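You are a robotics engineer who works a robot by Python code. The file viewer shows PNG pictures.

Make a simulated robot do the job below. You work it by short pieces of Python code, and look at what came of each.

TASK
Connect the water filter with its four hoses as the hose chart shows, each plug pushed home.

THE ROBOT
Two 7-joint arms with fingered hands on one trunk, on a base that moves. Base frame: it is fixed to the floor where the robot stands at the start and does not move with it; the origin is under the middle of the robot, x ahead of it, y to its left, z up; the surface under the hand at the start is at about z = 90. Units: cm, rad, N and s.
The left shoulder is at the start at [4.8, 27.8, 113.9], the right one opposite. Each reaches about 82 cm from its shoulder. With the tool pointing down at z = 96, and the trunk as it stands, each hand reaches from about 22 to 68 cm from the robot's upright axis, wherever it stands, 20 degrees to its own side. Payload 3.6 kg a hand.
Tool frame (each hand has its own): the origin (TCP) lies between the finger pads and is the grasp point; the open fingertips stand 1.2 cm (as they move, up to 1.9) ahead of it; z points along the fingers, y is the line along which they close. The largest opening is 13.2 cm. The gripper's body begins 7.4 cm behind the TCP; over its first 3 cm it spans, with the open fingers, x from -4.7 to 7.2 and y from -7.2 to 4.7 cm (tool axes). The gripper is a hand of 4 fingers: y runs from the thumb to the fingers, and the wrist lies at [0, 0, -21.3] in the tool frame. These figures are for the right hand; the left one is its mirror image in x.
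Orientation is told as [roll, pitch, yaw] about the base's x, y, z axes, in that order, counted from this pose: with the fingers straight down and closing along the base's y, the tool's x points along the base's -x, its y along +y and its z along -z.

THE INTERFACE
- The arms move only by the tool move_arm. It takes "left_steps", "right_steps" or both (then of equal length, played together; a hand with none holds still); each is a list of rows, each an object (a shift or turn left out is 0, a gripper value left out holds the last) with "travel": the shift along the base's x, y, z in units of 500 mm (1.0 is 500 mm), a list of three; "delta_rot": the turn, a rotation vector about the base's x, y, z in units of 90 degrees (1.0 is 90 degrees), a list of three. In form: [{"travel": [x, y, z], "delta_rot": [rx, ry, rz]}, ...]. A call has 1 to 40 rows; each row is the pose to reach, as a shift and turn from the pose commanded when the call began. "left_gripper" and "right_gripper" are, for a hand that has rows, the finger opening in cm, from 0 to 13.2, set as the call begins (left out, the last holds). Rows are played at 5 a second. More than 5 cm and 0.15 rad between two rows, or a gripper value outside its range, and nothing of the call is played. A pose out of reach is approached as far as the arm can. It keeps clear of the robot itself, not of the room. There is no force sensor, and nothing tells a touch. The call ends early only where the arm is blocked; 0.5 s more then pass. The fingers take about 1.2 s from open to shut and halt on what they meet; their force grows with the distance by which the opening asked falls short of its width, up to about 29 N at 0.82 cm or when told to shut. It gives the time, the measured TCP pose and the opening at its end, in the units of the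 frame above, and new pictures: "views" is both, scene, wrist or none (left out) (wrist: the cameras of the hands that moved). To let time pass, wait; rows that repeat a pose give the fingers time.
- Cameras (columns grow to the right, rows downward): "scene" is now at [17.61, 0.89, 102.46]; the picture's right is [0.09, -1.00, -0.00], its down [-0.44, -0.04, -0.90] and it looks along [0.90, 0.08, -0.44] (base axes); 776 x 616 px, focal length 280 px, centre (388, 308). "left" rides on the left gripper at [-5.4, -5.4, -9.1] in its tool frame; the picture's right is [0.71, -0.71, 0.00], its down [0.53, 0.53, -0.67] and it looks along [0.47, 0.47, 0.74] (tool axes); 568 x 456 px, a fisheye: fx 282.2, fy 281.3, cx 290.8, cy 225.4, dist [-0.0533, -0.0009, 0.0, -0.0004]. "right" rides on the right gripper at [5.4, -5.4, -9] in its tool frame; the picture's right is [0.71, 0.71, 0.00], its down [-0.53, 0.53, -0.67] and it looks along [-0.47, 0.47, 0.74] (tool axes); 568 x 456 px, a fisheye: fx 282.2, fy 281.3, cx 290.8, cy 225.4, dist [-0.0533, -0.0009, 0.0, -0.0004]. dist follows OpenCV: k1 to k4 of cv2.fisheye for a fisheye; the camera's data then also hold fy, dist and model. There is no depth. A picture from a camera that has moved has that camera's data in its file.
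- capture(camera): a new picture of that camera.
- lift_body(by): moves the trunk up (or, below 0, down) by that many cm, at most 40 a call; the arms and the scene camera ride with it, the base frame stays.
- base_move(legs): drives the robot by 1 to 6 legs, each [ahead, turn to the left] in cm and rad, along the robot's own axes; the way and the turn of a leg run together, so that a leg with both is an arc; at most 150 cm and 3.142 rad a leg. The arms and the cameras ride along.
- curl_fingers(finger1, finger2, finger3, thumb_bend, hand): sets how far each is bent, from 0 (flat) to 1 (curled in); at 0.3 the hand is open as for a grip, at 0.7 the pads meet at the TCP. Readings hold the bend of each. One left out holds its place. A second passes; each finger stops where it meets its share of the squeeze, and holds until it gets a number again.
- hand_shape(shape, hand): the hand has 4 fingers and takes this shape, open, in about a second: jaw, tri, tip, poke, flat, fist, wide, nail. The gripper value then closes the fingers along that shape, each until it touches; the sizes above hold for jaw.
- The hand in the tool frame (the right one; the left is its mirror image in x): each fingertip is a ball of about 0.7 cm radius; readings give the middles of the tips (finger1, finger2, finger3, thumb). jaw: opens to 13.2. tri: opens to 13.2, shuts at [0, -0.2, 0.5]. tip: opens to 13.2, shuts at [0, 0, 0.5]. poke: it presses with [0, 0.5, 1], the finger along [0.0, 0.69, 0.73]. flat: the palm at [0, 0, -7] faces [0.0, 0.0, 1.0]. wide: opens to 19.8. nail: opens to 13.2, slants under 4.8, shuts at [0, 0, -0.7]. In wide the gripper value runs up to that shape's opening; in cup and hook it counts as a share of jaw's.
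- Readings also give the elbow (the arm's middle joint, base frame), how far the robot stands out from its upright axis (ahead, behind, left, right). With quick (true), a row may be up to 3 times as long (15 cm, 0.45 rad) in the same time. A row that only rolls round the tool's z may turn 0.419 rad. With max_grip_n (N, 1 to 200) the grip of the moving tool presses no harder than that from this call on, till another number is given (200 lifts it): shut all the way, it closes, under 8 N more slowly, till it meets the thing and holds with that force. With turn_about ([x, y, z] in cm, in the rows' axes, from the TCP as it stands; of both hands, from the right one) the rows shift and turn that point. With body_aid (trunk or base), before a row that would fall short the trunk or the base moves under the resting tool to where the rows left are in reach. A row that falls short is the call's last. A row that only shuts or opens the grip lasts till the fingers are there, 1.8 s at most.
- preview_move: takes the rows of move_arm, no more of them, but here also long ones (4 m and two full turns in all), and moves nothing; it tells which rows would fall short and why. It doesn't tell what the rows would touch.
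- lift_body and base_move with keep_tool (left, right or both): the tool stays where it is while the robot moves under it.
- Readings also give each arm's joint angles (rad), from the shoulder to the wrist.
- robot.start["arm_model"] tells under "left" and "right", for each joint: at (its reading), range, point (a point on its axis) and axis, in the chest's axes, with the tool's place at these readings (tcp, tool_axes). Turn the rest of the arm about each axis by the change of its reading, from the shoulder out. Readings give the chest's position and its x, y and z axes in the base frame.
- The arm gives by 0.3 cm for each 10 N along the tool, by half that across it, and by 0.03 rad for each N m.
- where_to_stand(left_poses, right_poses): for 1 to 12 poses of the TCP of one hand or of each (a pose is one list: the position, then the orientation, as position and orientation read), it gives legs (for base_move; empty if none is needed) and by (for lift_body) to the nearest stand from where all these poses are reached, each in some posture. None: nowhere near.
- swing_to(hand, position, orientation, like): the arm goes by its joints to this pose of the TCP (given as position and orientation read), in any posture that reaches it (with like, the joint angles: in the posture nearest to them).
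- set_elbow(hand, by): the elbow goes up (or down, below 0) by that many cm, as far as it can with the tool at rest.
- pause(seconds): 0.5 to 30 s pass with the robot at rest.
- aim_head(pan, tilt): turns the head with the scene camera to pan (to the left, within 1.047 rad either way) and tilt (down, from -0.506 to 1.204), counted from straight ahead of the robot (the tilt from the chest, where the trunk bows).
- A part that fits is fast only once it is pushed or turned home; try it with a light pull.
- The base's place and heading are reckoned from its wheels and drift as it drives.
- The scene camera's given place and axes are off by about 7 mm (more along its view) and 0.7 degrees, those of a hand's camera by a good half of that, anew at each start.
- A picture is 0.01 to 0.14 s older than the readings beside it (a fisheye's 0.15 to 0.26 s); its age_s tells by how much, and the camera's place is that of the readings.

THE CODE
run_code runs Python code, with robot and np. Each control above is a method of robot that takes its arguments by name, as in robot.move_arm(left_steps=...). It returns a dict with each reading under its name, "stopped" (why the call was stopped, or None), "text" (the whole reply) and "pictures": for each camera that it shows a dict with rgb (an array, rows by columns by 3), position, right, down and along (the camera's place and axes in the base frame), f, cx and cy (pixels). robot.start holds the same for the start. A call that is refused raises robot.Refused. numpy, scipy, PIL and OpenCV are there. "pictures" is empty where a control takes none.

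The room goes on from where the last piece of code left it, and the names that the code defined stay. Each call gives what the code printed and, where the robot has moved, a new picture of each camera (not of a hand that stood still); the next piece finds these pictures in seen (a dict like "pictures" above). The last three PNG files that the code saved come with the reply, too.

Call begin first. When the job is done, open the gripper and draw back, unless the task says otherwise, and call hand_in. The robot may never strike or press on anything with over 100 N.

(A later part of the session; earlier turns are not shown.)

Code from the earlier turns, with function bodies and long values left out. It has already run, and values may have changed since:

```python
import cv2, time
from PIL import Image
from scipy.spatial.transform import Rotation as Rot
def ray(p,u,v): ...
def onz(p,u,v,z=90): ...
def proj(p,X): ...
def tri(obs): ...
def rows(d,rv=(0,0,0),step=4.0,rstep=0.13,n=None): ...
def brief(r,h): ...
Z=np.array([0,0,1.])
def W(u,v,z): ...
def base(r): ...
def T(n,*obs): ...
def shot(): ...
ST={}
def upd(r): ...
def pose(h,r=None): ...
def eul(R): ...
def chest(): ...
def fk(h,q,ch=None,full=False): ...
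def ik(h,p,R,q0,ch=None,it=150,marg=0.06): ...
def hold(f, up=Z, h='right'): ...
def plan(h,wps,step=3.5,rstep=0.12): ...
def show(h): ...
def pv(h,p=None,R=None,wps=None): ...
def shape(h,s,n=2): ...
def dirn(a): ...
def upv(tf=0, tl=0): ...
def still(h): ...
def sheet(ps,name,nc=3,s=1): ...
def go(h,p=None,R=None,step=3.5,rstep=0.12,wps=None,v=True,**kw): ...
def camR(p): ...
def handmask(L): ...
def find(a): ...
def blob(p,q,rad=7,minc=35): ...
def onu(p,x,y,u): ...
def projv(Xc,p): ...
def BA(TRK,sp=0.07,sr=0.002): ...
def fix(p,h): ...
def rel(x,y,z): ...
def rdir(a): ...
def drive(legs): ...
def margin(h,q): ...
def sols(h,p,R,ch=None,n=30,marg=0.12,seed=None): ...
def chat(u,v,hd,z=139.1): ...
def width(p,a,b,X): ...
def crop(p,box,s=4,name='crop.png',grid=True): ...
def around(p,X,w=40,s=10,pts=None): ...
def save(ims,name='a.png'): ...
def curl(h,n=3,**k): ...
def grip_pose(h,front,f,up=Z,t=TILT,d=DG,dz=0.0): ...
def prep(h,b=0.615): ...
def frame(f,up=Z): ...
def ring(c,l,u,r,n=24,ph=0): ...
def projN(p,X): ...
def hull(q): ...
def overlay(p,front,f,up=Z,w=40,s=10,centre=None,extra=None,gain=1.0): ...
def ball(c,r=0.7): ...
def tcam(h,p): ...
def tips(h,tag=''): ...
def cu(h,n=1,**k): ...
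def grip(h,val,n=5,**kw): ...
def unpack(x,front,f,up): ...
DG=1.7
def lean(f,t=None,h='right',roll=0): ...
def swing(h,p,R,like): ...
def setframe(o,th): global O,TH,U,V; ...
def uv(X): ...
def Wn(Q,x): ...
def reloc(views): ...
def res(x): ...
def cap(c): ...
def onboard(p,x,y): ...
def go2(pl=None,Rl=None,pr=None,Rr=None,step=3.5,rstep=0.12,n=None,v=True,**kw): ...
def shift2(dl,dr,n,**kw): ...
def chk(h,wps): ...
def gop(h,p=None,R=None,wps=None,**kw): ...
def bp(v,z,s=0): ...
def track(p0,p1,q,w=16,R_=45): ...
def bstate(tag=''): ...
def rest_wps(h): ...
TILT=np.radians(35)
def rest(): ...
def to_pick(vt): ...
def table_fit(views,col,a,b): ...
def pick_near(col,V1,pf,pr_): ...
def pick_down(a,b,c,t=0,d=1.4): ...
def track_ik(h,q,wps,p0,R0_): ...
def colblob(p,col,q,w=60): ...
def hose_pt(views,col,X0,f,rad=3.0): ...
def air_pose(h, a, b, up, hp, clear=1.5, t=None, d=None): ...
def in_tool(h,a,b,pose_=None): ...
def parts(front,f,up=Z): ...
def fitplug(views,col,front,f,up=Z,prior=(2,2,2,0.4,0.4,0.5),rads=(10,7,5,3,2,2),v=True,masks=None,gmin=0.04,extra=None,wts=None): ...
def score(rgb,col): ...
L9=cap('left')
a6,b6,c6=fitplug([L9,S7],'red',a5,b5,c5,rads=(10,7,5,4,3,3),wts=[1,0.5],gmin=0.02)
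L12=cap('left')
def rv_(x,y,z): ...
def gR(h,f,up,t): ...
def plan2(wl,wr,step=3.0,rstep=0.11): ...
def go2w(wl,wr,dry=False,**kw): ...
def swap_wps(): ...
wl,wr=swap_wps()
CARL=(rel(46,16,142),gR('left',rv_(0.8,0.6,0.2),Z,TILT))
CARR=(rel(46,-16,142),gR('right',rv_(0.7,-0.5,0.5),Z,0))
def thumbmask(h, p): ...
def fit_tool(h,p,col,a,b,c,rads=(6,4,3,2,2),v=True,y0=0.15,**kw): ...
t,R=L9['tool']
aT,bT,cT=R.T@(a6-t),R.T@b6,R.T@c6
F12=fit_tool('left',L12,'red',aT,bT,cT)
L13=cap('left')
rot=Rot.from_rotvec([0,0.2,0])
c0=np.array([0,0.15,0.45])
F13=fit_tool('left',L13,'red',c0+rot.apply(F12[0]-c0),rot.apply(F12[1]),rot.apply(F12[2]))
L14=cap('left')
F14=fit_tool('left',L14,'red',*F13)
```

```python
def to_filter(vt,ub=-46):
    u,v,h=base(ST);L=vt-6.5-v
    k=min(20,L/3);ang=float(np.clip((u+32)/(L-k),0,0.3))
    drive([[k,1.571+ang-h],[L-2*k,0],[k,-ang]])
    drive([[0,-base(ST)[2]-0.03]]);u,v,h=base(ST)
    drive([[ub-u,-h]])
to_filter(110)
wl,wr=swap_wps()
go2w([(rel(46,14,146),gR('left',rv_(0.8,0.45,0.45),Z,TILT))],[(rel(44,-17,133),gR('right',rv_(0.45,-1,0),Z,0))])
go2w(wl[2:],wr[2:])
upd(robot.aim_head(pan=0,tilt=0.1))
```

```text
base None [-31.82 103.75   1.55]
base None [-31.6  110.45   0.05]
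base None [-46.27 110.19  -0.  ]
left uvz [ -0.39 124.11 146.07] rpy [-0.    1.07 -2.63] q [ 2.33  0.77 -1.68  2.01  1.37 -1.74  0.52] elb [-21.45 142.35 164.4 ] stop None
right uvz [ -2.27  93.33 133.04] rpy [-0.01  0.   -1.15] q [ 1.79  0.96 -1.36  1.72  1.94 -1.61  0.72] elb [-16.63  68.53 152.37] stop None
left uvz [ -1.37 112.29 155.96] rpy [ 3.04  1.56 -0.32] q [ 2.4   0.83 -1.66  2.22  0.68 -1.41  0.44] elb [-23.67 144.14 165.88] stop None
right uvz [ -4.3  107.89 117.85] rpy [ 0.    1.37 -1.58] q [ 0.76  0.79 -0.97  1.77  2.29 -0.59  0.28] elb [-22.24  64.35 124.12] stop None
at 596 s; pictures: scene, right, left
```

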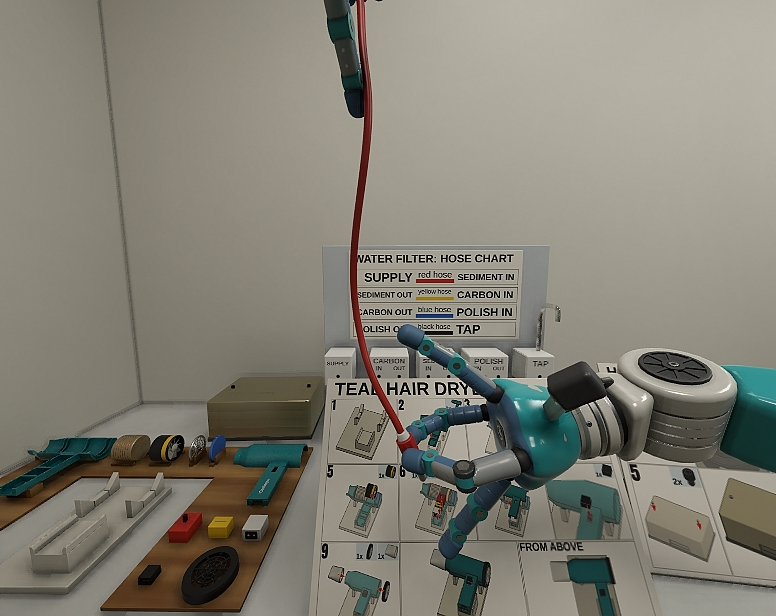

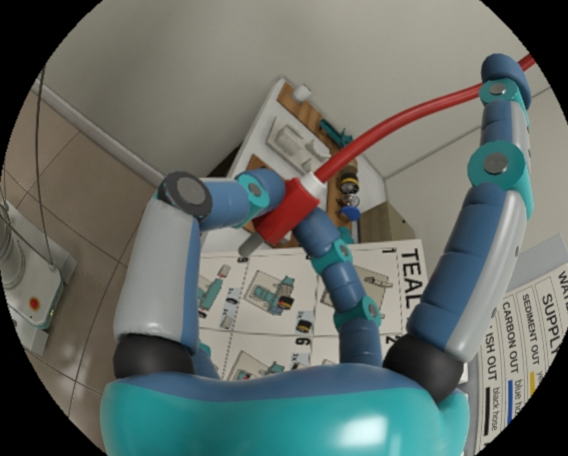

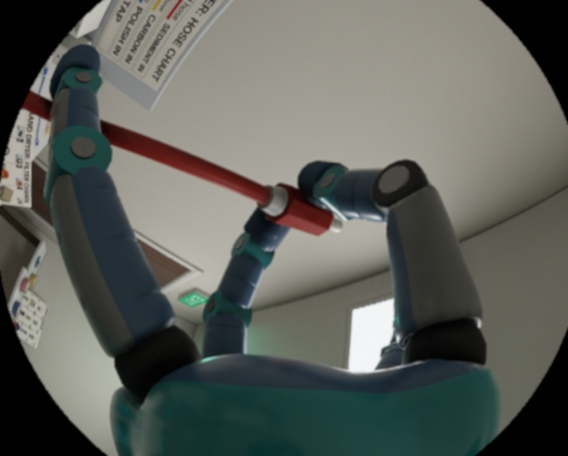

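```python
def refit(h,col,F,tilts=(0,-0.2,0.2),p=None,v=False):
    p=cap(h) if p is None else p;best=None;c0=np.array([0,0.1,0.4]);sg=1 if h=='left' else -1
    for dt in tilts:
        rot=Rot.from_rotvec([0,-dt*sg,0])
        def extra(a,b,c):
            s=-a[0]/b[0];return [((a+s*b)[1]-0.12)/0.03]
        try: out=fitplug([tcam(h,p)],col,c0+rot.apply(F[0]-c0),rot.apply(F[1]),rot.apply(F[2]),rads=(7,5,4,3,2,2),gmin=0.02,masks=[thumbmask(h,p)],extra=extra,v=v)
        except Exception as e: continue
        sc=fitplug.cost+3.0/len(fitplug.ob)
        if best is None or sc<best[0]: best=(sc,out,len(fitplug.ob),fitplug.cost)
    print('n',best[2],'cost %.3f'%best[3],end=' ');in_tool(h,best[1][0],best[1][1],(np.zeros(3),np.eye(3)))
    refit.im=overlay(tcam(h,p),*best[1],centre=c0,s=6,w=52,gain=1.3);return best[1]
FL=refit('left','red',F14);i1=refit.im
FR=refit('right','red',(np.array([-1.4,0.1,0.4]),np.array([-1.,0,0]),np.array([0,0,-1.])));save([i1,refit.im]);tips('left');tips('right')
```

```text
n 12 cost 0.115 left front [1.29 0.01 0.29] d 0.91 axis at pinch [ 0.57  0.07 -0.25] tilt 36.8 yaw -3.8
n 64 cost 0.026 right front [-1.41  0.04  0.08] d 1.47 axis at pinch [-0.    0.12  0.49] tilt -16.2 yaw -3.1
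 bend [0.03, 0.68, 0.06, 0.66] f2 [0.02 1.02 0.4 ] th [-0.01 -0.98  0.36] dist 2.00 f1 [-9.8   0.05 -1.11] f3 [ 9.58 -0.06 -1.01] open 8.43
 bend [0.03, 0.68, 0.03, 0.65] f2 [-0.03  1.23  0.33] th [ 0.06 -1.08  0.28] dist 2.31 f1 [ 9.79 -0.01 -1.08] f3 [-9.69  0.03 -0.95] open 8.46
at 599 s; pictures: a.png
```

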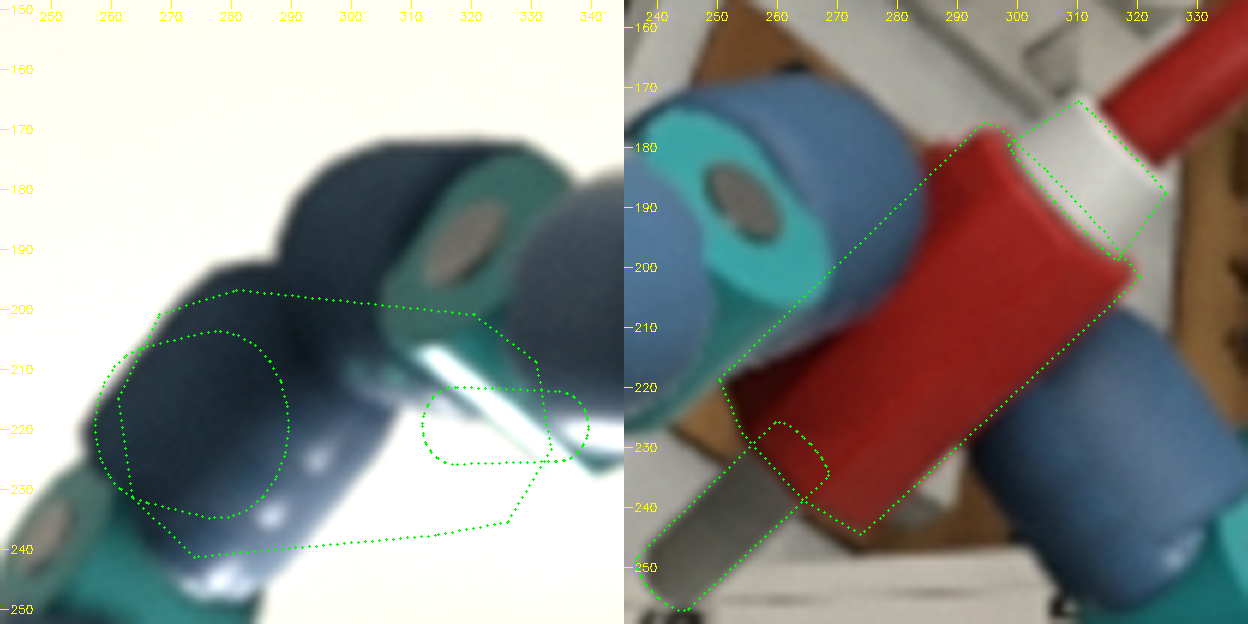

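```python
upd(robot.pause(seconds=1));tips('left');tips('right')
Lprev=seen['left']
upd(robot.aim_head(pan=0,tilt=0.6))
save([crop(Lprev,(240,140,360,260),6,None),crop(cap('left'),(240,140,360,260),6,None)])
Image.fromarray(cap('right')['rgb']).save('b.png')
```

```text
bend [0.03, 0.74, 0.02, 0.68] f2 [ 0.02  0.37 -0.1 ] th [ 0.01 -0.52  0.11] dist 0.91 f1 [-9.8   0.05 -1.11] f3 [ 9.75  0.   -1.09] open 8.36
 bend [0.03, 0.68, 0.03, 0.65] f2 [-0.03  1.23  0.33] th [ 0.06 -1.08  0.28] dist 2.31 f1 [ 9.79 -0.01 -1.08] f3 [-9.69  0.03 -0.95] open 8.46
at 602 s; pictures: scene, a.png, b.png
```

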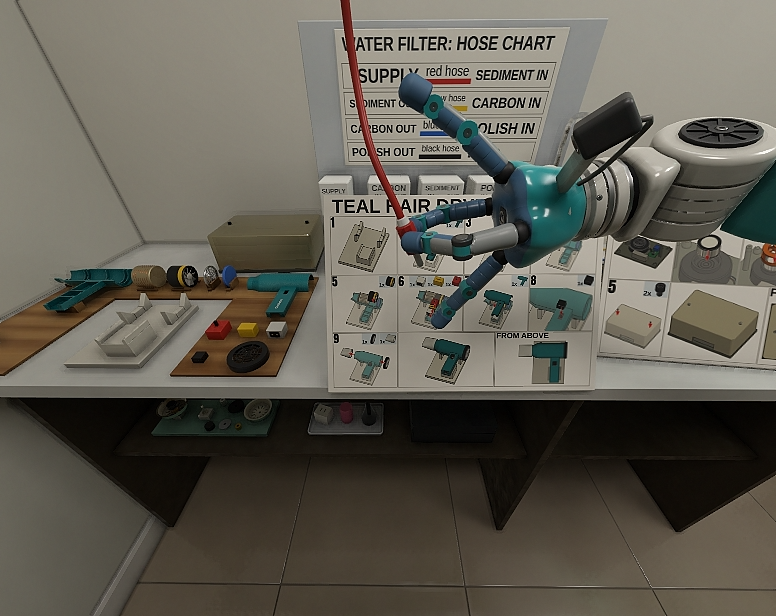

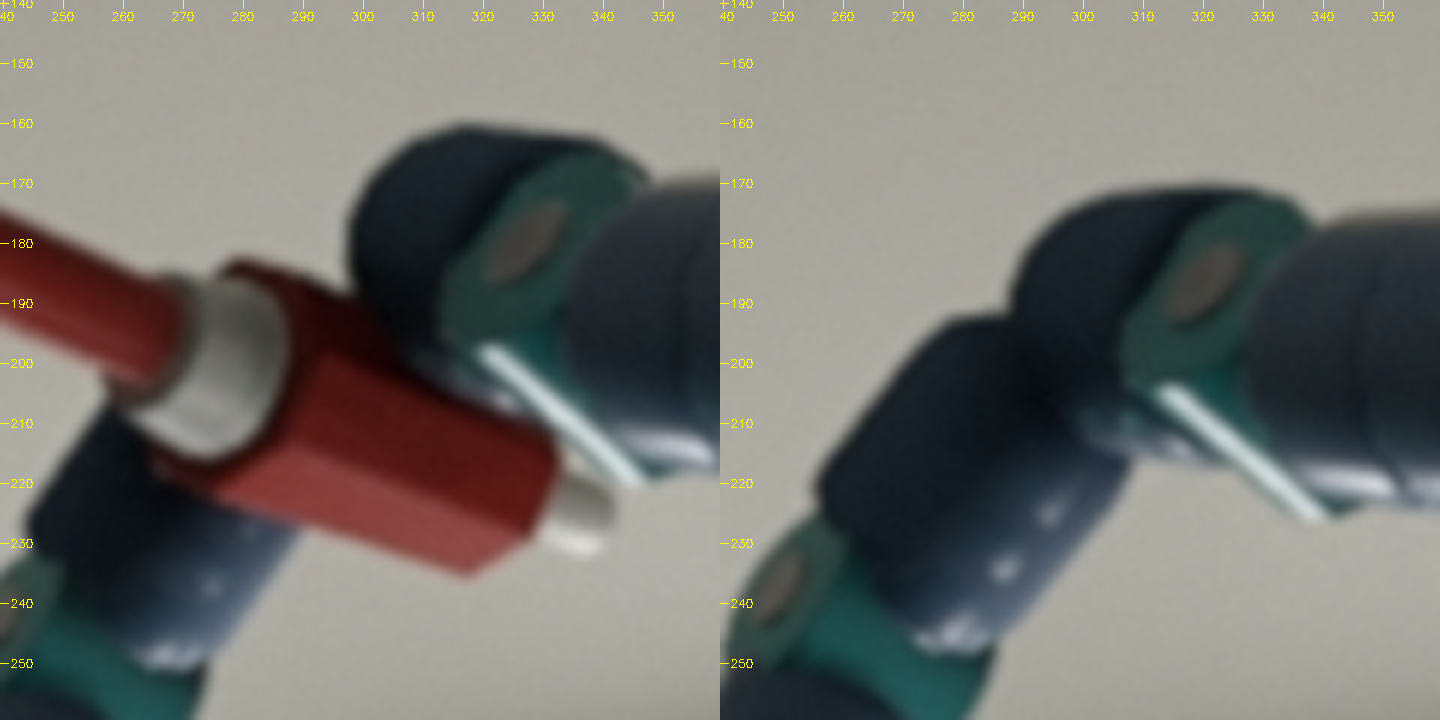

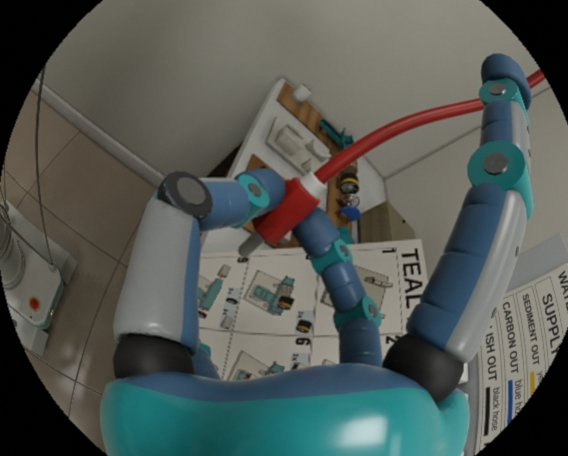

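```python
upd(robot.aim_head(pan=0.05,tilt=-0.5));s_=cap('scene');save([around(s_,pose('left')[0]-5*Z,100,5)]);Image.fromarray(cv2.resize(cap('left')['rgb'],None,fx=1.6,fy=1.6)).save('b.png')
```

```text
at 603 s; pictures: scene, a.png, b.png
```

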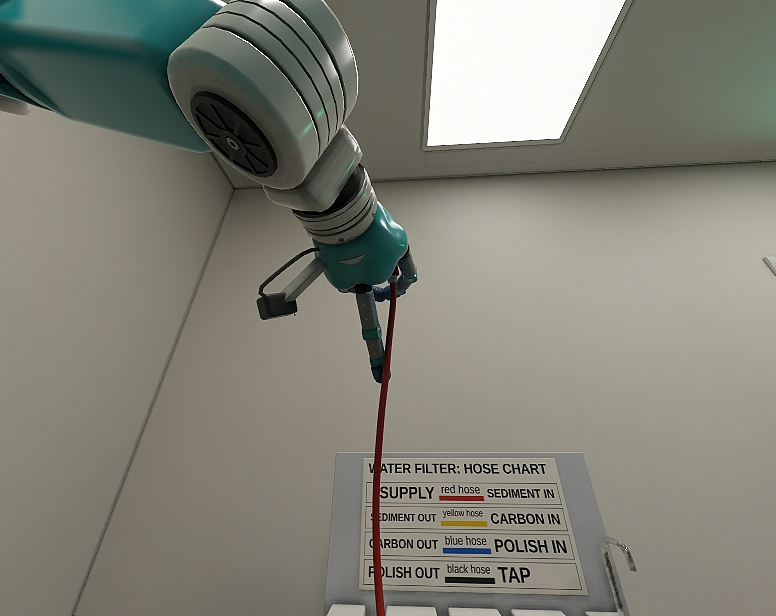

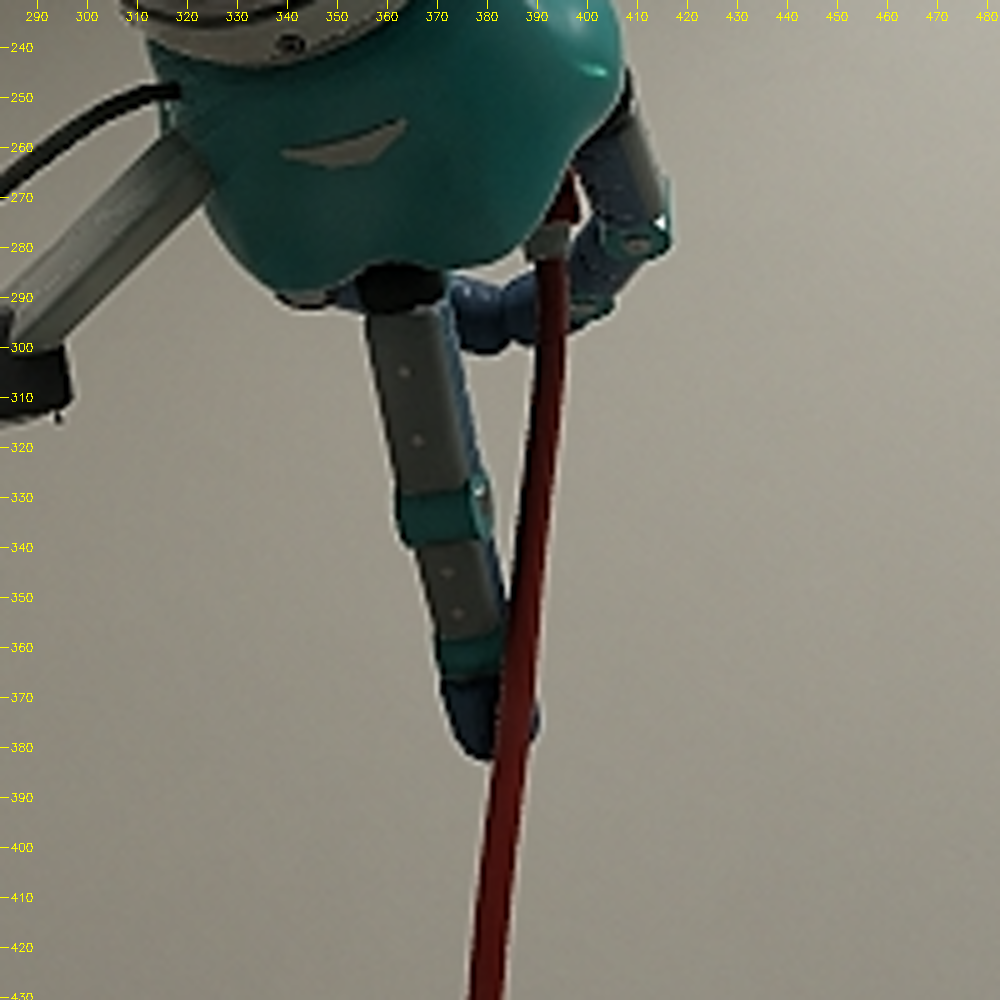

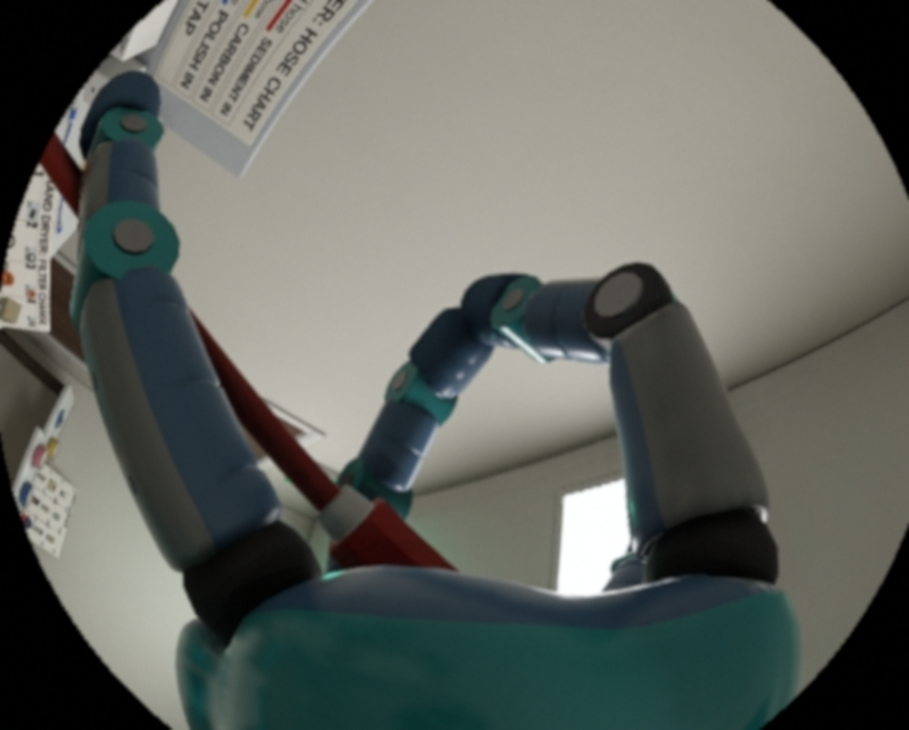

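```python
Fp=refit('left','red',F14,tilts=(0,-0.2,-0.35),p=Lprev);i1=refit.im;save([i1])
drive([[-8,0]])
shape('left','tip',2)
wl,wr=swap_wps()
go2w([(rel(46,8,156),gR('left',rv_(0.7,0.1,0.7),Z,TILT)),(rel(47,16,148),gR('left',rv_(0.9,0.3,0.3),Z,TILT)),(rel(46,27,146),gR('left',rv_(1,0,0),Z,TILT))],
     [wr[2],(rel(44,-15,138),gR('right',rv_(0.5,-0.8,0.1),Z,0)),(rel(45,-10,150),gR('right',rv_(0.6,-0.1,0.8),Z,0))],step=2.0,rstep=0.11)
upd(robot.aim_head(pan=0,tilt=0.1));upd(robot.pause(seconds=2));tips('right')
```

```text
n 96 cost 0.022 left front [1.49 0.06 0.58] d 1.41 axis at pinch [0.18 0.1  0.05] tilt 21.9 yaw -1.8
base None [-54.65 109.96  -0.01]
left uvz [ -8.53 136.72 145.88] rpy [-0.    0.62  3.13] q [ 2.17  1.42 -1.56  2.03  1.7  -1.36 -0.51] elb [-37.07 160.6  158.59] stop None
right uvz [ -9.86  99.65 149.86] rpy [ 0.   -0.92 -0.17] q [ 2.19  0.88 -1.33  1.99  1.39 -1.68  0.13] elb [-28.45  73.84 162.01] stop None
 bend [0.03, 0.68, 0.03, 0.65] f2 [-0.03  1.23  0.33] th [ 0.06 -1.08  0.28] dist 2.31 f1 [ 9.79 -0.01 -1.08] f3 [-9.69  0.03 -0.95] open 8.46
at 618 s; pictures: scene, right, left, a.png
```

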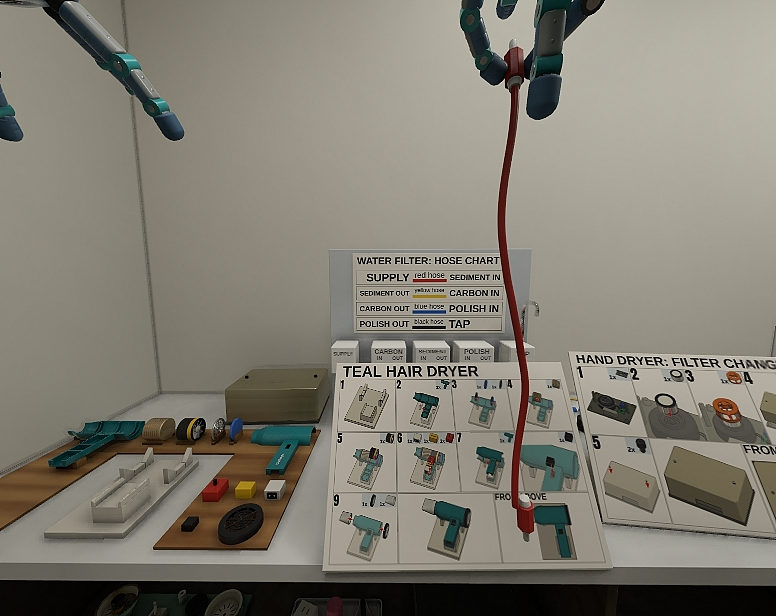

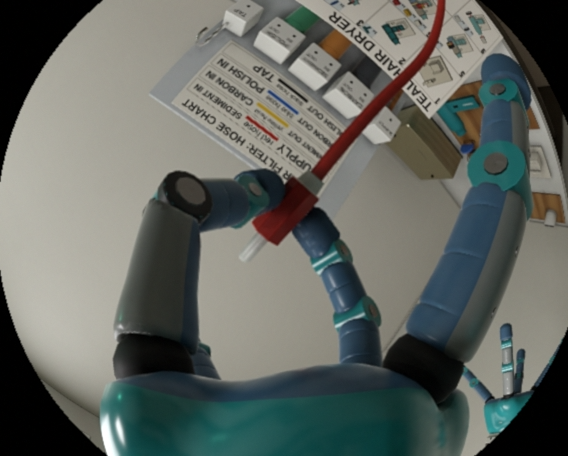

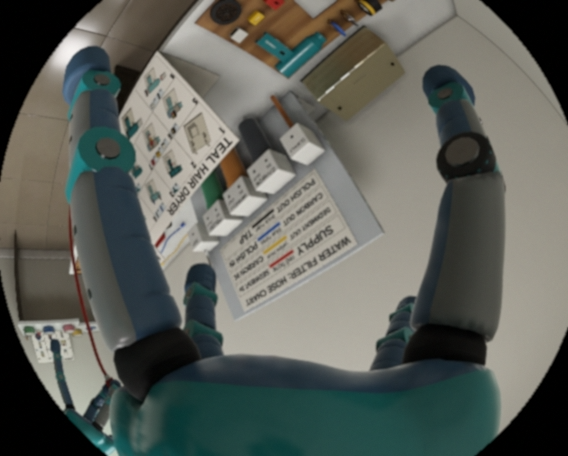

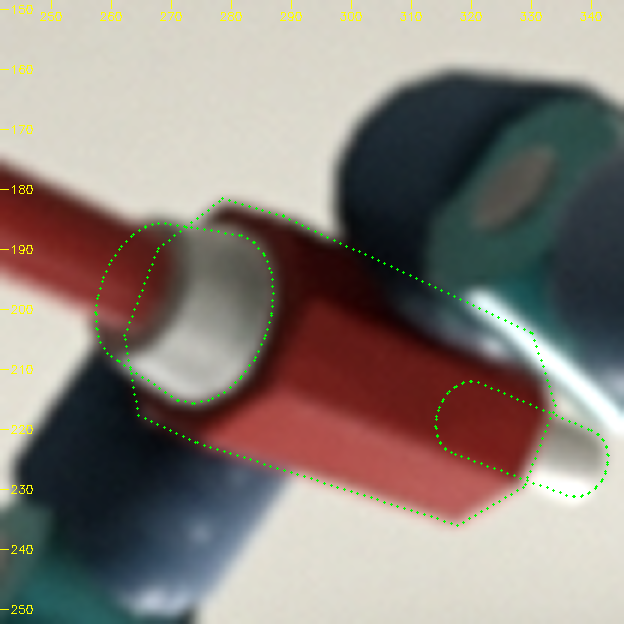

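```python
FR=refit('right','red',FR,tilts=(0,-0.2));i1=refit.im
gop('right',rel(44,-4,157),lean(rdir(0.5),1.45),step=2)
upd(robot.pause(seconds=2));FR=refit('right','red',FR,tilts=(0,0.2));save([i1,refit.im]);tips('right')
print(robot.hand_shape.__doc__, [k for k in dir(robot) if not k.startswith('_')])
```

```text
n 74 cost 0.016 right front [-1.39  0.11 -0.01] d 1.49 axis at pinch [0.01 0.09 0.48] tilt -19.3 yaw 0.7
right uvz [-10.58 105.64 157.08] rpy [ 0.02 -1.46  0.47] q [ 2.04  1.09 -1.23  2.26  0.81 -1.13 -0.01] elb [-29.87  67.25 159.03] stop None
n 73 cost 0.016 right front [-1.46  0.12  0.11] d 1.51 axis at pinch [-0.02  0.11  0.55] tilt -17.0 yaw 0.3
 bend [0.03, 0.68, 0.03, 0.65] f2 [-0.03  1.23  0.33] th [ 0.06 -1.08  0.28] dist 2.31 f1 [ 9.79 -0.01 -1.08] f3 [-9.69  0.03 -0.95] open 8.46
None ['Refused', 'start']
at 627 s; pictures: scene, right, a.png
```

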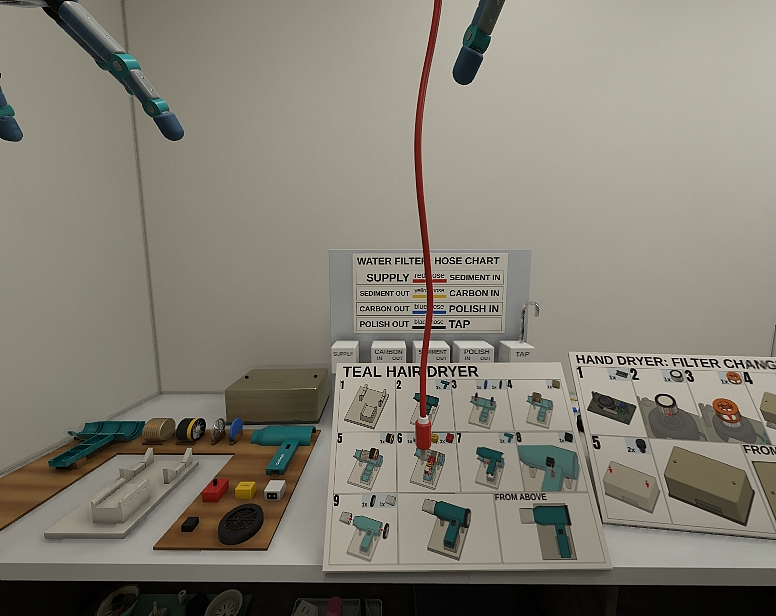

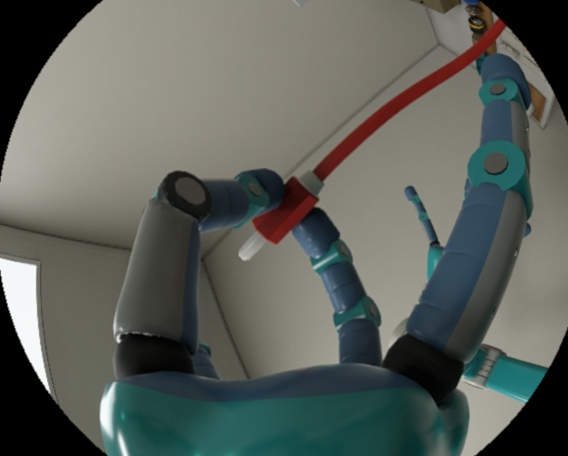

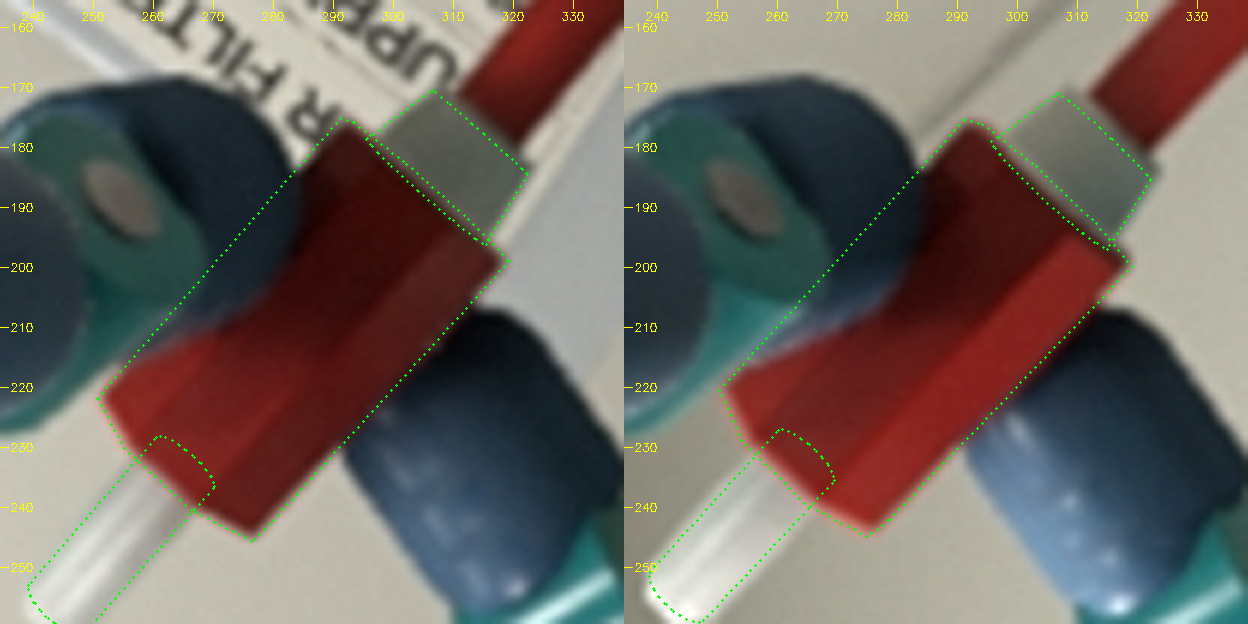

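```python
def find_hanging(h,col,Xg,w=70):
    s_,l_=cap('scene'),cap(h)
    q1,_=colblob(s_,col,proj(s_,Xg),w)
    o,d=ray(s_,*q1);best=None;sc=cv2.GaussianBlur(score(l_['rgb'],col),(0,0),5)
    for t in np.arange(-10,10,0.2)+np.linalg.norm(Xg-o):
        q=projN(l_,o+t*d)[0]
        if 5<q[0]<560 and 5<q[1]<450 and (best is None or sc[int(q[1]),int(q[0])]>best[0]): best=(sc[int(q[1]),int(q[0])],o+t*d)
    return s_,l_,best[1]
def air_approach(h,col,Xg,az,zc=0.6):
    up0=rdir(az)
    s_,l_,X_=find_hanging(h,col,Xg)
    a,b,c=fitplug([s_,l_],col,X_-1.3*Z,-Z,up0,gmin=0.02)
    hp=hose_pt([s_,l_],col,a-10.5*b,b);i0=[overlay(H,a,b,c,centre=a-1.3*b,s=4) for H in(s_,l_)]
    p_,R_,up=air_pose(h,a,b,up0,hp,clear=1.6)
    gop(h,p_+6.5*up,R_,step=2);grip(h,3.2,5);upd(robot.pause(seconds=0.6))
    s_,l_=cap('scene'),cap(h);a2,b2,c2=fitplug([s_,l_],col,a,b,c,rads=(7,5,4,3,2,2),gmin=0.02);hp=hp+(a2-a)
    save(i0+[overlay(H,a2,b2,c2,centre=a2-1.3*b,s=4) for H in(s_,l_)])
    return dict(h=h,col=col,a=a2,b=b2,c=c2,hp=hp,up0=up0,s=s_)
def air_in(A,zc=0.6,n=2):
    h,col=A['h'],A['col'];a,b,c=A['a'],A['b'],A['c']
    p_,R_,up=air_pose(h,a,b,A['up0'],A['hp'],clear=1.6);dz=(zc-0.5)
    gop(h,p_+1.5*up,R_,step=1.2);upd(robot.pause(seconds=0.6))
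    go(h,p_+dz*up,R_,step=0.6,v=False)
    for i in range(n+1):
        upd(robot.pause(seconds=1));l_=cap(h)
        a,b,c=fitplug([l_,A['s']],col,a,b,c,rads=(9,7,5,4,3,2),wts=[1,0.5],gmin=0.02)
        aT,bT=in_tool(h,a,b);t,R=pose(h);want=np.array([0,0.1,0.5])+dz*np.array([-bT[2]*np.sign(bT[0]),0,abs(bT[0])])+DG*bT;err=aT-want
        print('err',err)
        if np.linalg.norm(err)<0.13 or i==n: break
        upd(robot.move_arm(**{h+'_steps':rows(R@err,n=2)}))
    A.update(a=a,b=b,c=c,F=(R.T@(a-t),R.T@b,R.T@c));s_=cap('scene')
    save([overlay(H,a,b,c,centre=a-1.3*b,s=6,w=50) for H in(s_,l_)],'b.png');return A
DG=1.6
p_,R_=grip_pose('left',rel(44,9,114),-Z,rdir(1.57),t=TILT,d=DG)
gop('left',wps=[(rel(45,22,122),lean(rdir(0),0.3,'left')),(p_,R_)]);grip('left',5,6)
upd(robot.aim_head(pan=0,tilt=0.35));upd(robot.pause(seconds=1))
A=air_approach('left','red',rel(44,-3,116),1.57)
```

```text
left uvz [-10.58 119.19 115.95] rpy [-0.01 -0.96 -1.57] q [ 1.27  1.04 -1.53  1.81  2.45 -0.54  0.33] elb [-26.61 158.09 138.96] stop None
grip 5.0 bend [0.11, 0.55, 0.09, 0.54] f2 [-0.02  3.1   0.48] th [ 0.01 -3.22  0.44] dist 6.32 f1 [-9.02 -0.06 -0.36] f3 [ 9.21 -0.01 -0.58] open 5.1
fit n [45 68] med 0.19 collar -0.25 dx [ 0.22 -0.07  0.1  -0.   -0.05 -0.02]
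hose offset 0.78 at 8.9, yaw 0.092
left uvz [ -7.8  113.52 117.18] rpy [ 0.25 -0.95 -1.78] q [ 1.39  0.91 -1.6   1.76  2.38 -0.37  0.37] elb [-23.49 153.79 140.02] stop None
grip 3.2 bend [0.08, 0.6, 0.06, 0.61] f2 [-0.01  2.33  0.46] th [ 0.   -2.24  0.38] dist 4.57 f1 [-9.3   0.02 -0.73] f3 [ 9.66  0.05 -1.01] open 3.11
fit n [45 88] med 0.22 collar -0.26 dx [-0.13  0.08  0.01  0.    0.   -0.01]
at 641 s; pictures: scene, left, a.png
```

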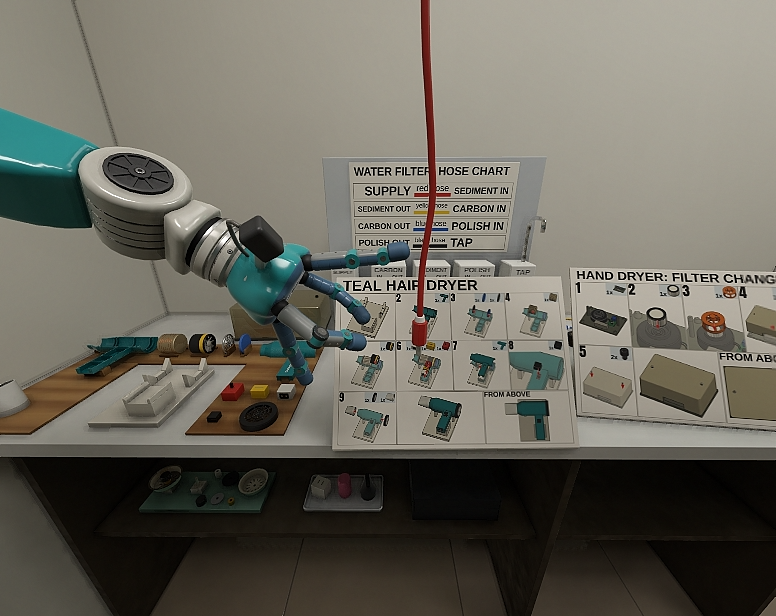

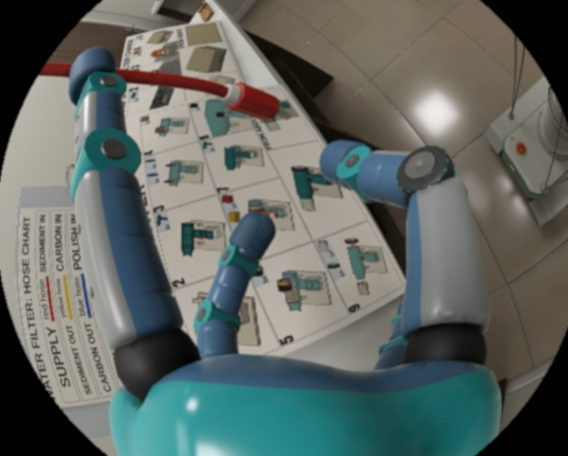

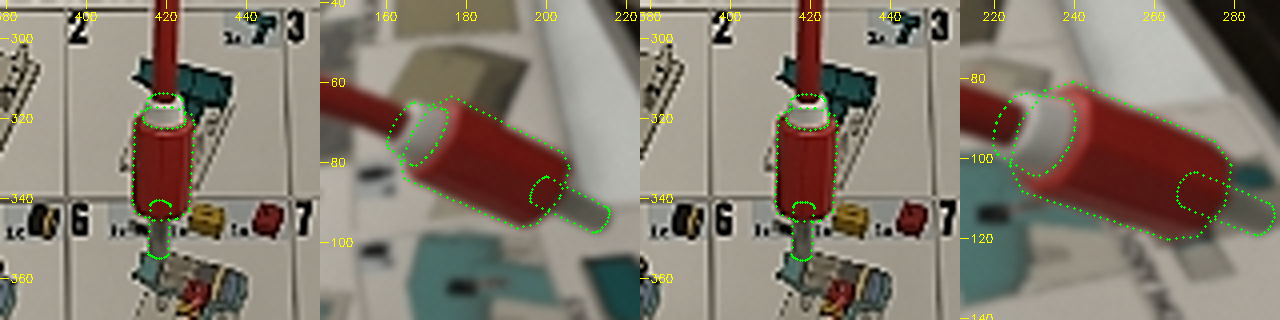

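```python
upd(robot.set_elbow(hand='left',by=-14));show('left')
A=air_in(A,zc=0.62)
grip('left',0.5,12,max_grip_n=5);FL=refit('left','red',A['F'],tilts=(0,));i1=refit.im
grip('left',0.5,6,max_grip_n=12);FL=refit('left','red',FL,tilts=(0,));save([i1,refit.im]);print(FL[2])
```

```text
left uvz [ -7.88 113.63 117.24] rpy [ 0.25 -0.95 -1.78] q [ 0.89  0.74 -0.88  1.75  1.66 -0.85  0.78] elb [-27.03 153.95 126.86] stop None
hose offset 0.74 at 8.9, yaw 0.097
left uvz [ -7.99 108.51 117.18] rpy [ 0.25 -0.95 -1.78] q [ 0.95  0.63 -0.94  1.71  1.55 -0.82  0.89] elb [-24.91 150.34 126.58] stop None
fit n [115  33] med 0.24 collar -0.17 dx [ 0.11  0.08 -0.19  0.01  0.01 -0.16]
left front [ 1.43 -0.08  1.41] d 1.69 axis at pinch [0.06 0.09 0.43] tilt 35.6 yaw -5.9
err [ 0.21 -0.02 -0.11]
fit n [118  45] med 0.19 collar -0.21 dx [-0.2   0.    0.16  0.01 -0.   -0.  ]
left front [ 1.06 -0.26  1.61] d 1.52 axis at pinch [-0.17 -0.11  0.72] tilt 35.8 yaw -5.6
err [-0.17 -0.2   0.08]
fit n [116  48] med 0.13 collar -0.09 dx [ 0.09 -0.07  0.07 -0.    0.    0.  ]
left front [1.11 0.11 1.54] d 1.48 axis at pinch [-0.09  0.26  0.67] tilt 35.9 yaw -5.8
err [-0.11  0.17  0.01]
grip 0.5 bend [0.15, 0.66, 0.22, 0.67] f2 [-0.08  1.32  0.66] th [ 0.02 -1.23  0.5 ] dist 2.56 f1 [-8.62 -0.05 -0.22] f3 [ 8.13 -0.03  0.17] open 1.1
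n 76 cost 0.017 left front [ 1.26 -0.04  1.47] d 1.59 axis at pinch [-0.04  0.13  0.58] tilt 34.6 yaw -5.9
grip 0.5 bend [0.22, 0.66, 0.28, 0.67] f2 [0.05 1.19 0.5 ] th [ 0.03 -1.06  0.47] dist 2.25 f1 [-7.93  0.02  0.32] f3 [7.53 0.05 0.43] open 1.05
n 77 cost 0.021 left front [1.24 0.01 1.48] d 1.57 axis at pinch [-0.04  0.13  0.57] tilt 35.2 yaw -4.6
[ 0.57 -0.11 -0.82]
at 654 s; pictures: scene, left, b.png, a.png
```

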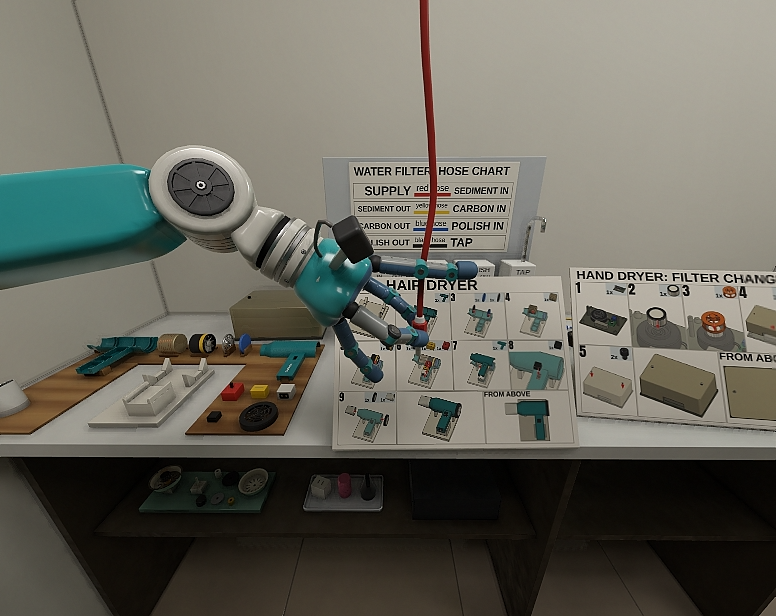

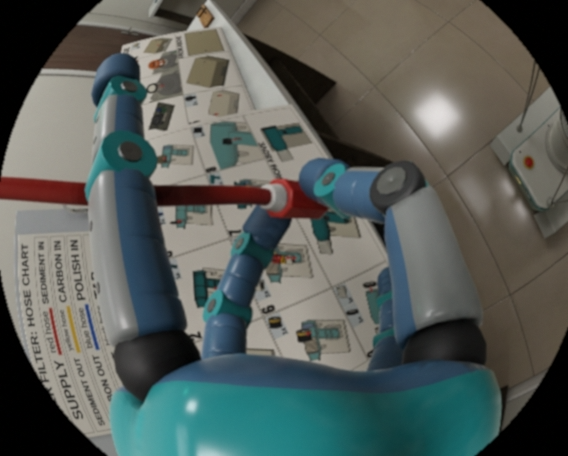

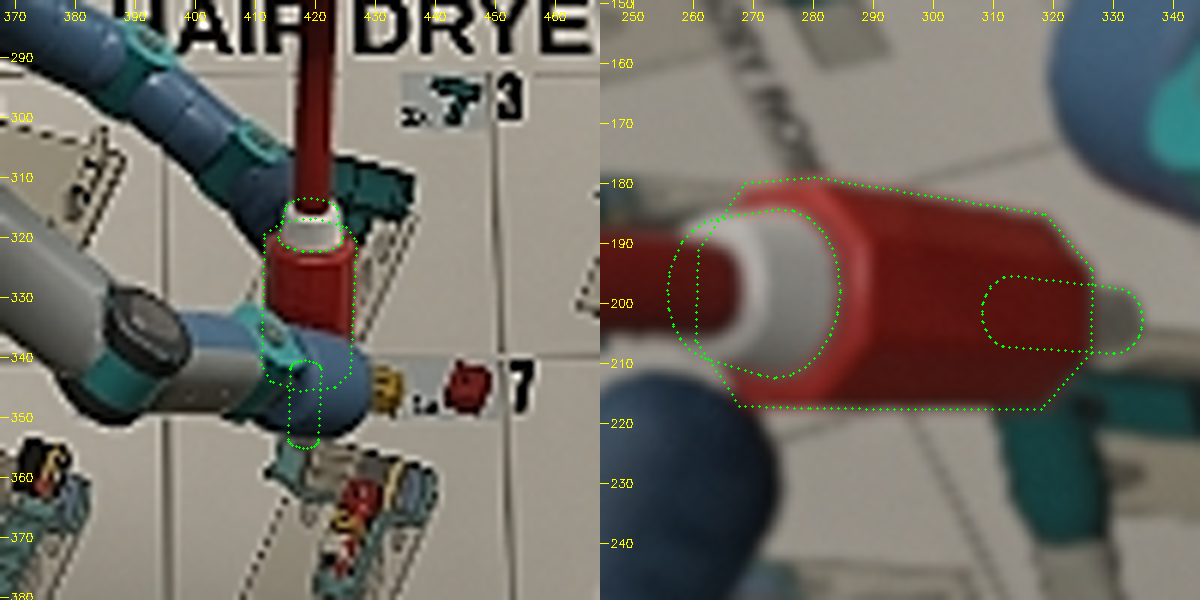

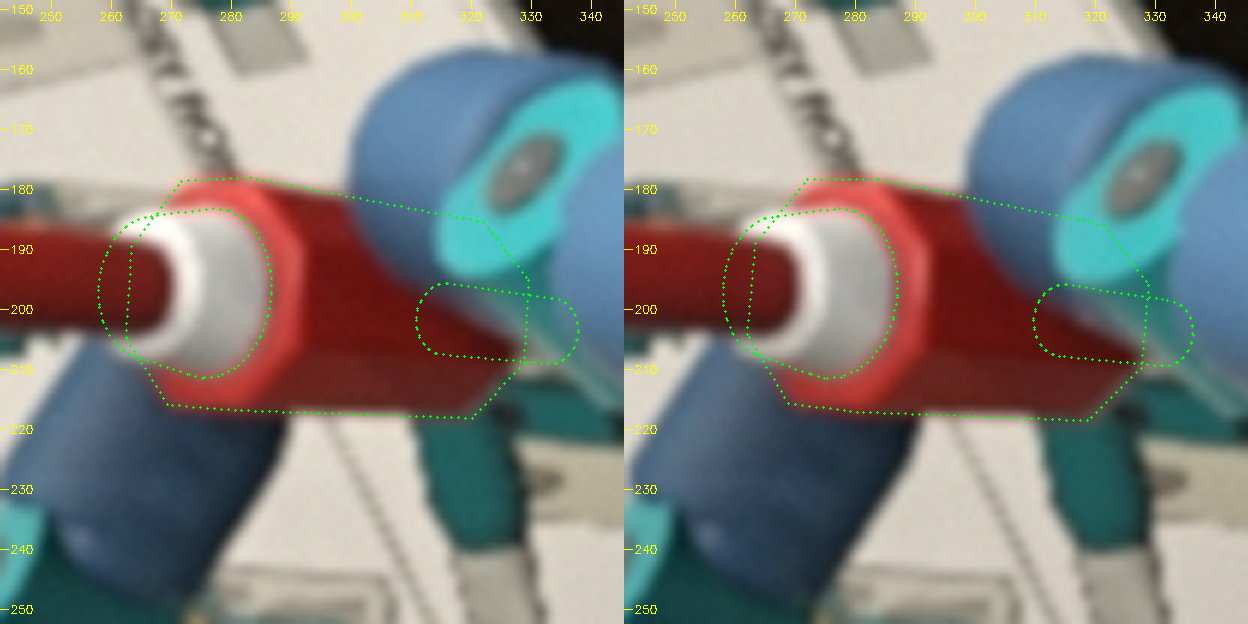

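```python
def roll(F):
    f,l,u=frame(F[1],np.array([0,1.,0]));a=np.degrees(np.arctan2(F[2]@l,F[2]@u));return round(float((a+22.5)%45-22.5),1)
print('lost grip',roll(F12),roll(F13),roll(Fp),'right',roll(FR),'now',roll(FL))
def refit(h,col,F,tilts=(0,),p=None,rolls=(0,),tag=''):
    p=cap(h) if p is None else p;best=None;c0=np.array([0,0.1,0.5]);sg=1 if h=='left' else -1
    for dt in tilts:
      for dr_ in rolls:
        rot=Rot.from_rotvec([0,-dt*sg,0])
        def extra(a,b,c):
            s=-a[0]/b[0];return [((a+s*b)[1]-0.12)/0.03]
        try: out=fitplug([tcam(h,p)],col,c0+rot.apply(F[0]-c0),rot.apply(F[1]),rot.apply(Rot.from_rotvec(F[1]*dr_).apply(F[2])),rads=(7,5,4,3,2,2),gmin=0.02,masks=[thumbmask(h,p)],extra=extra,v=False)
        except Exception as e: continue
        sc=fitplug.cost+3.0/len(fitplug.ob)
        if best is None or sc<best[0]: best=(sc,out,len(fitplug.ob),fitplug.cost)
    print(tag,'n',best[2],'cost %.3f'%best[3],'roll',roll(best[1]),end=' ');in_tool(h,best[1][0],best[1][1],(np.zeros(3),np.eye(3)))
    refit.im=overlay(tcam(h,p),*best[1],centre=c0,s=4,w=52,gain=1.3);refit.p=p
    if best[2]<35: raise RuntimeError('plug not seen')
    return best[1]
t0,Rr0=pose('left');yax=Rr0[:,1];ims=[]
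upd(robot.move_arm(right_steps=rows([0,0,-1.5],n=2)))
for ang in(0.3,0.6,0.0,-0.3,-0.55,0.0):
    Rn=Rot.from_rotvec(yax*ang).as_matrix()@Rr0
    gop('left',t0+Rr0@[0,0,.5]-Rn@[0,0,.5],Rn,v=False);upd(robot.pause(seconds=1));FL=refit('left','red',FL,tilts=(0,0.2,-0.2),tag=str(ang));ims.append(refit.im)
tips('left');save(ims[:4])
```

```text
lost grip -8.0 -8.8 -5.7 right 11.8 now 6.6
0.3 n 78 cost 0.014 roll 6.2 left front [1.25 0.01 1.48] d 1.58 axis at pinch [-0.04  0.14  0.58] tilt 34.6 yaw -4.6
0.6 n 75 cost 0.011 roll 6.8 left front [ 1.24 -0.01  1.51] d 1.59 axis at pinch [-0.04  0.13  0.57] tilt 36.6 yaw -5.1
0.0 n 77 cost 0.019 roll 6.3 left front [1.25 0.   1.5 ] d 1.59 axis at pinch [-0.05  0.13  0.59] tilt 35.0 yaw -4.7
-0.3 n 75 cost 0.023 roll 5.6 left front [ 1.24 -0.    1.5 ] d 1.58 axis at pinch [-0.05  0.12  0.59] tilt 35.3 yaw -4.4
-0.55 n 81 cost 0.025 roll 5.6 left front [ 1.25 -0.02  1.48] d 1.58 axis at pinch [-0.05  0.11  0.59] tilt 34.3 yaw -4.8
0.0 n 74 cost 0.019 roll 6.1 left front [ 1.26 -0.01  1.51] d 1.61 axis at pinch [-0.06  0.13  0.6 ] tilt 34.6 yaw -4.9
 bend [0.19, 0.67, 0.28, 0.67] f2 [0.05 1.19 0.5 ] th [ 0.03 -1.06  0.47] dist 2.25 f1 [-8.32  0.    0.09] f3 [7.53 0.05 0.43] open 1.04
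at 668 s; pictures: scene, right, a.png
```

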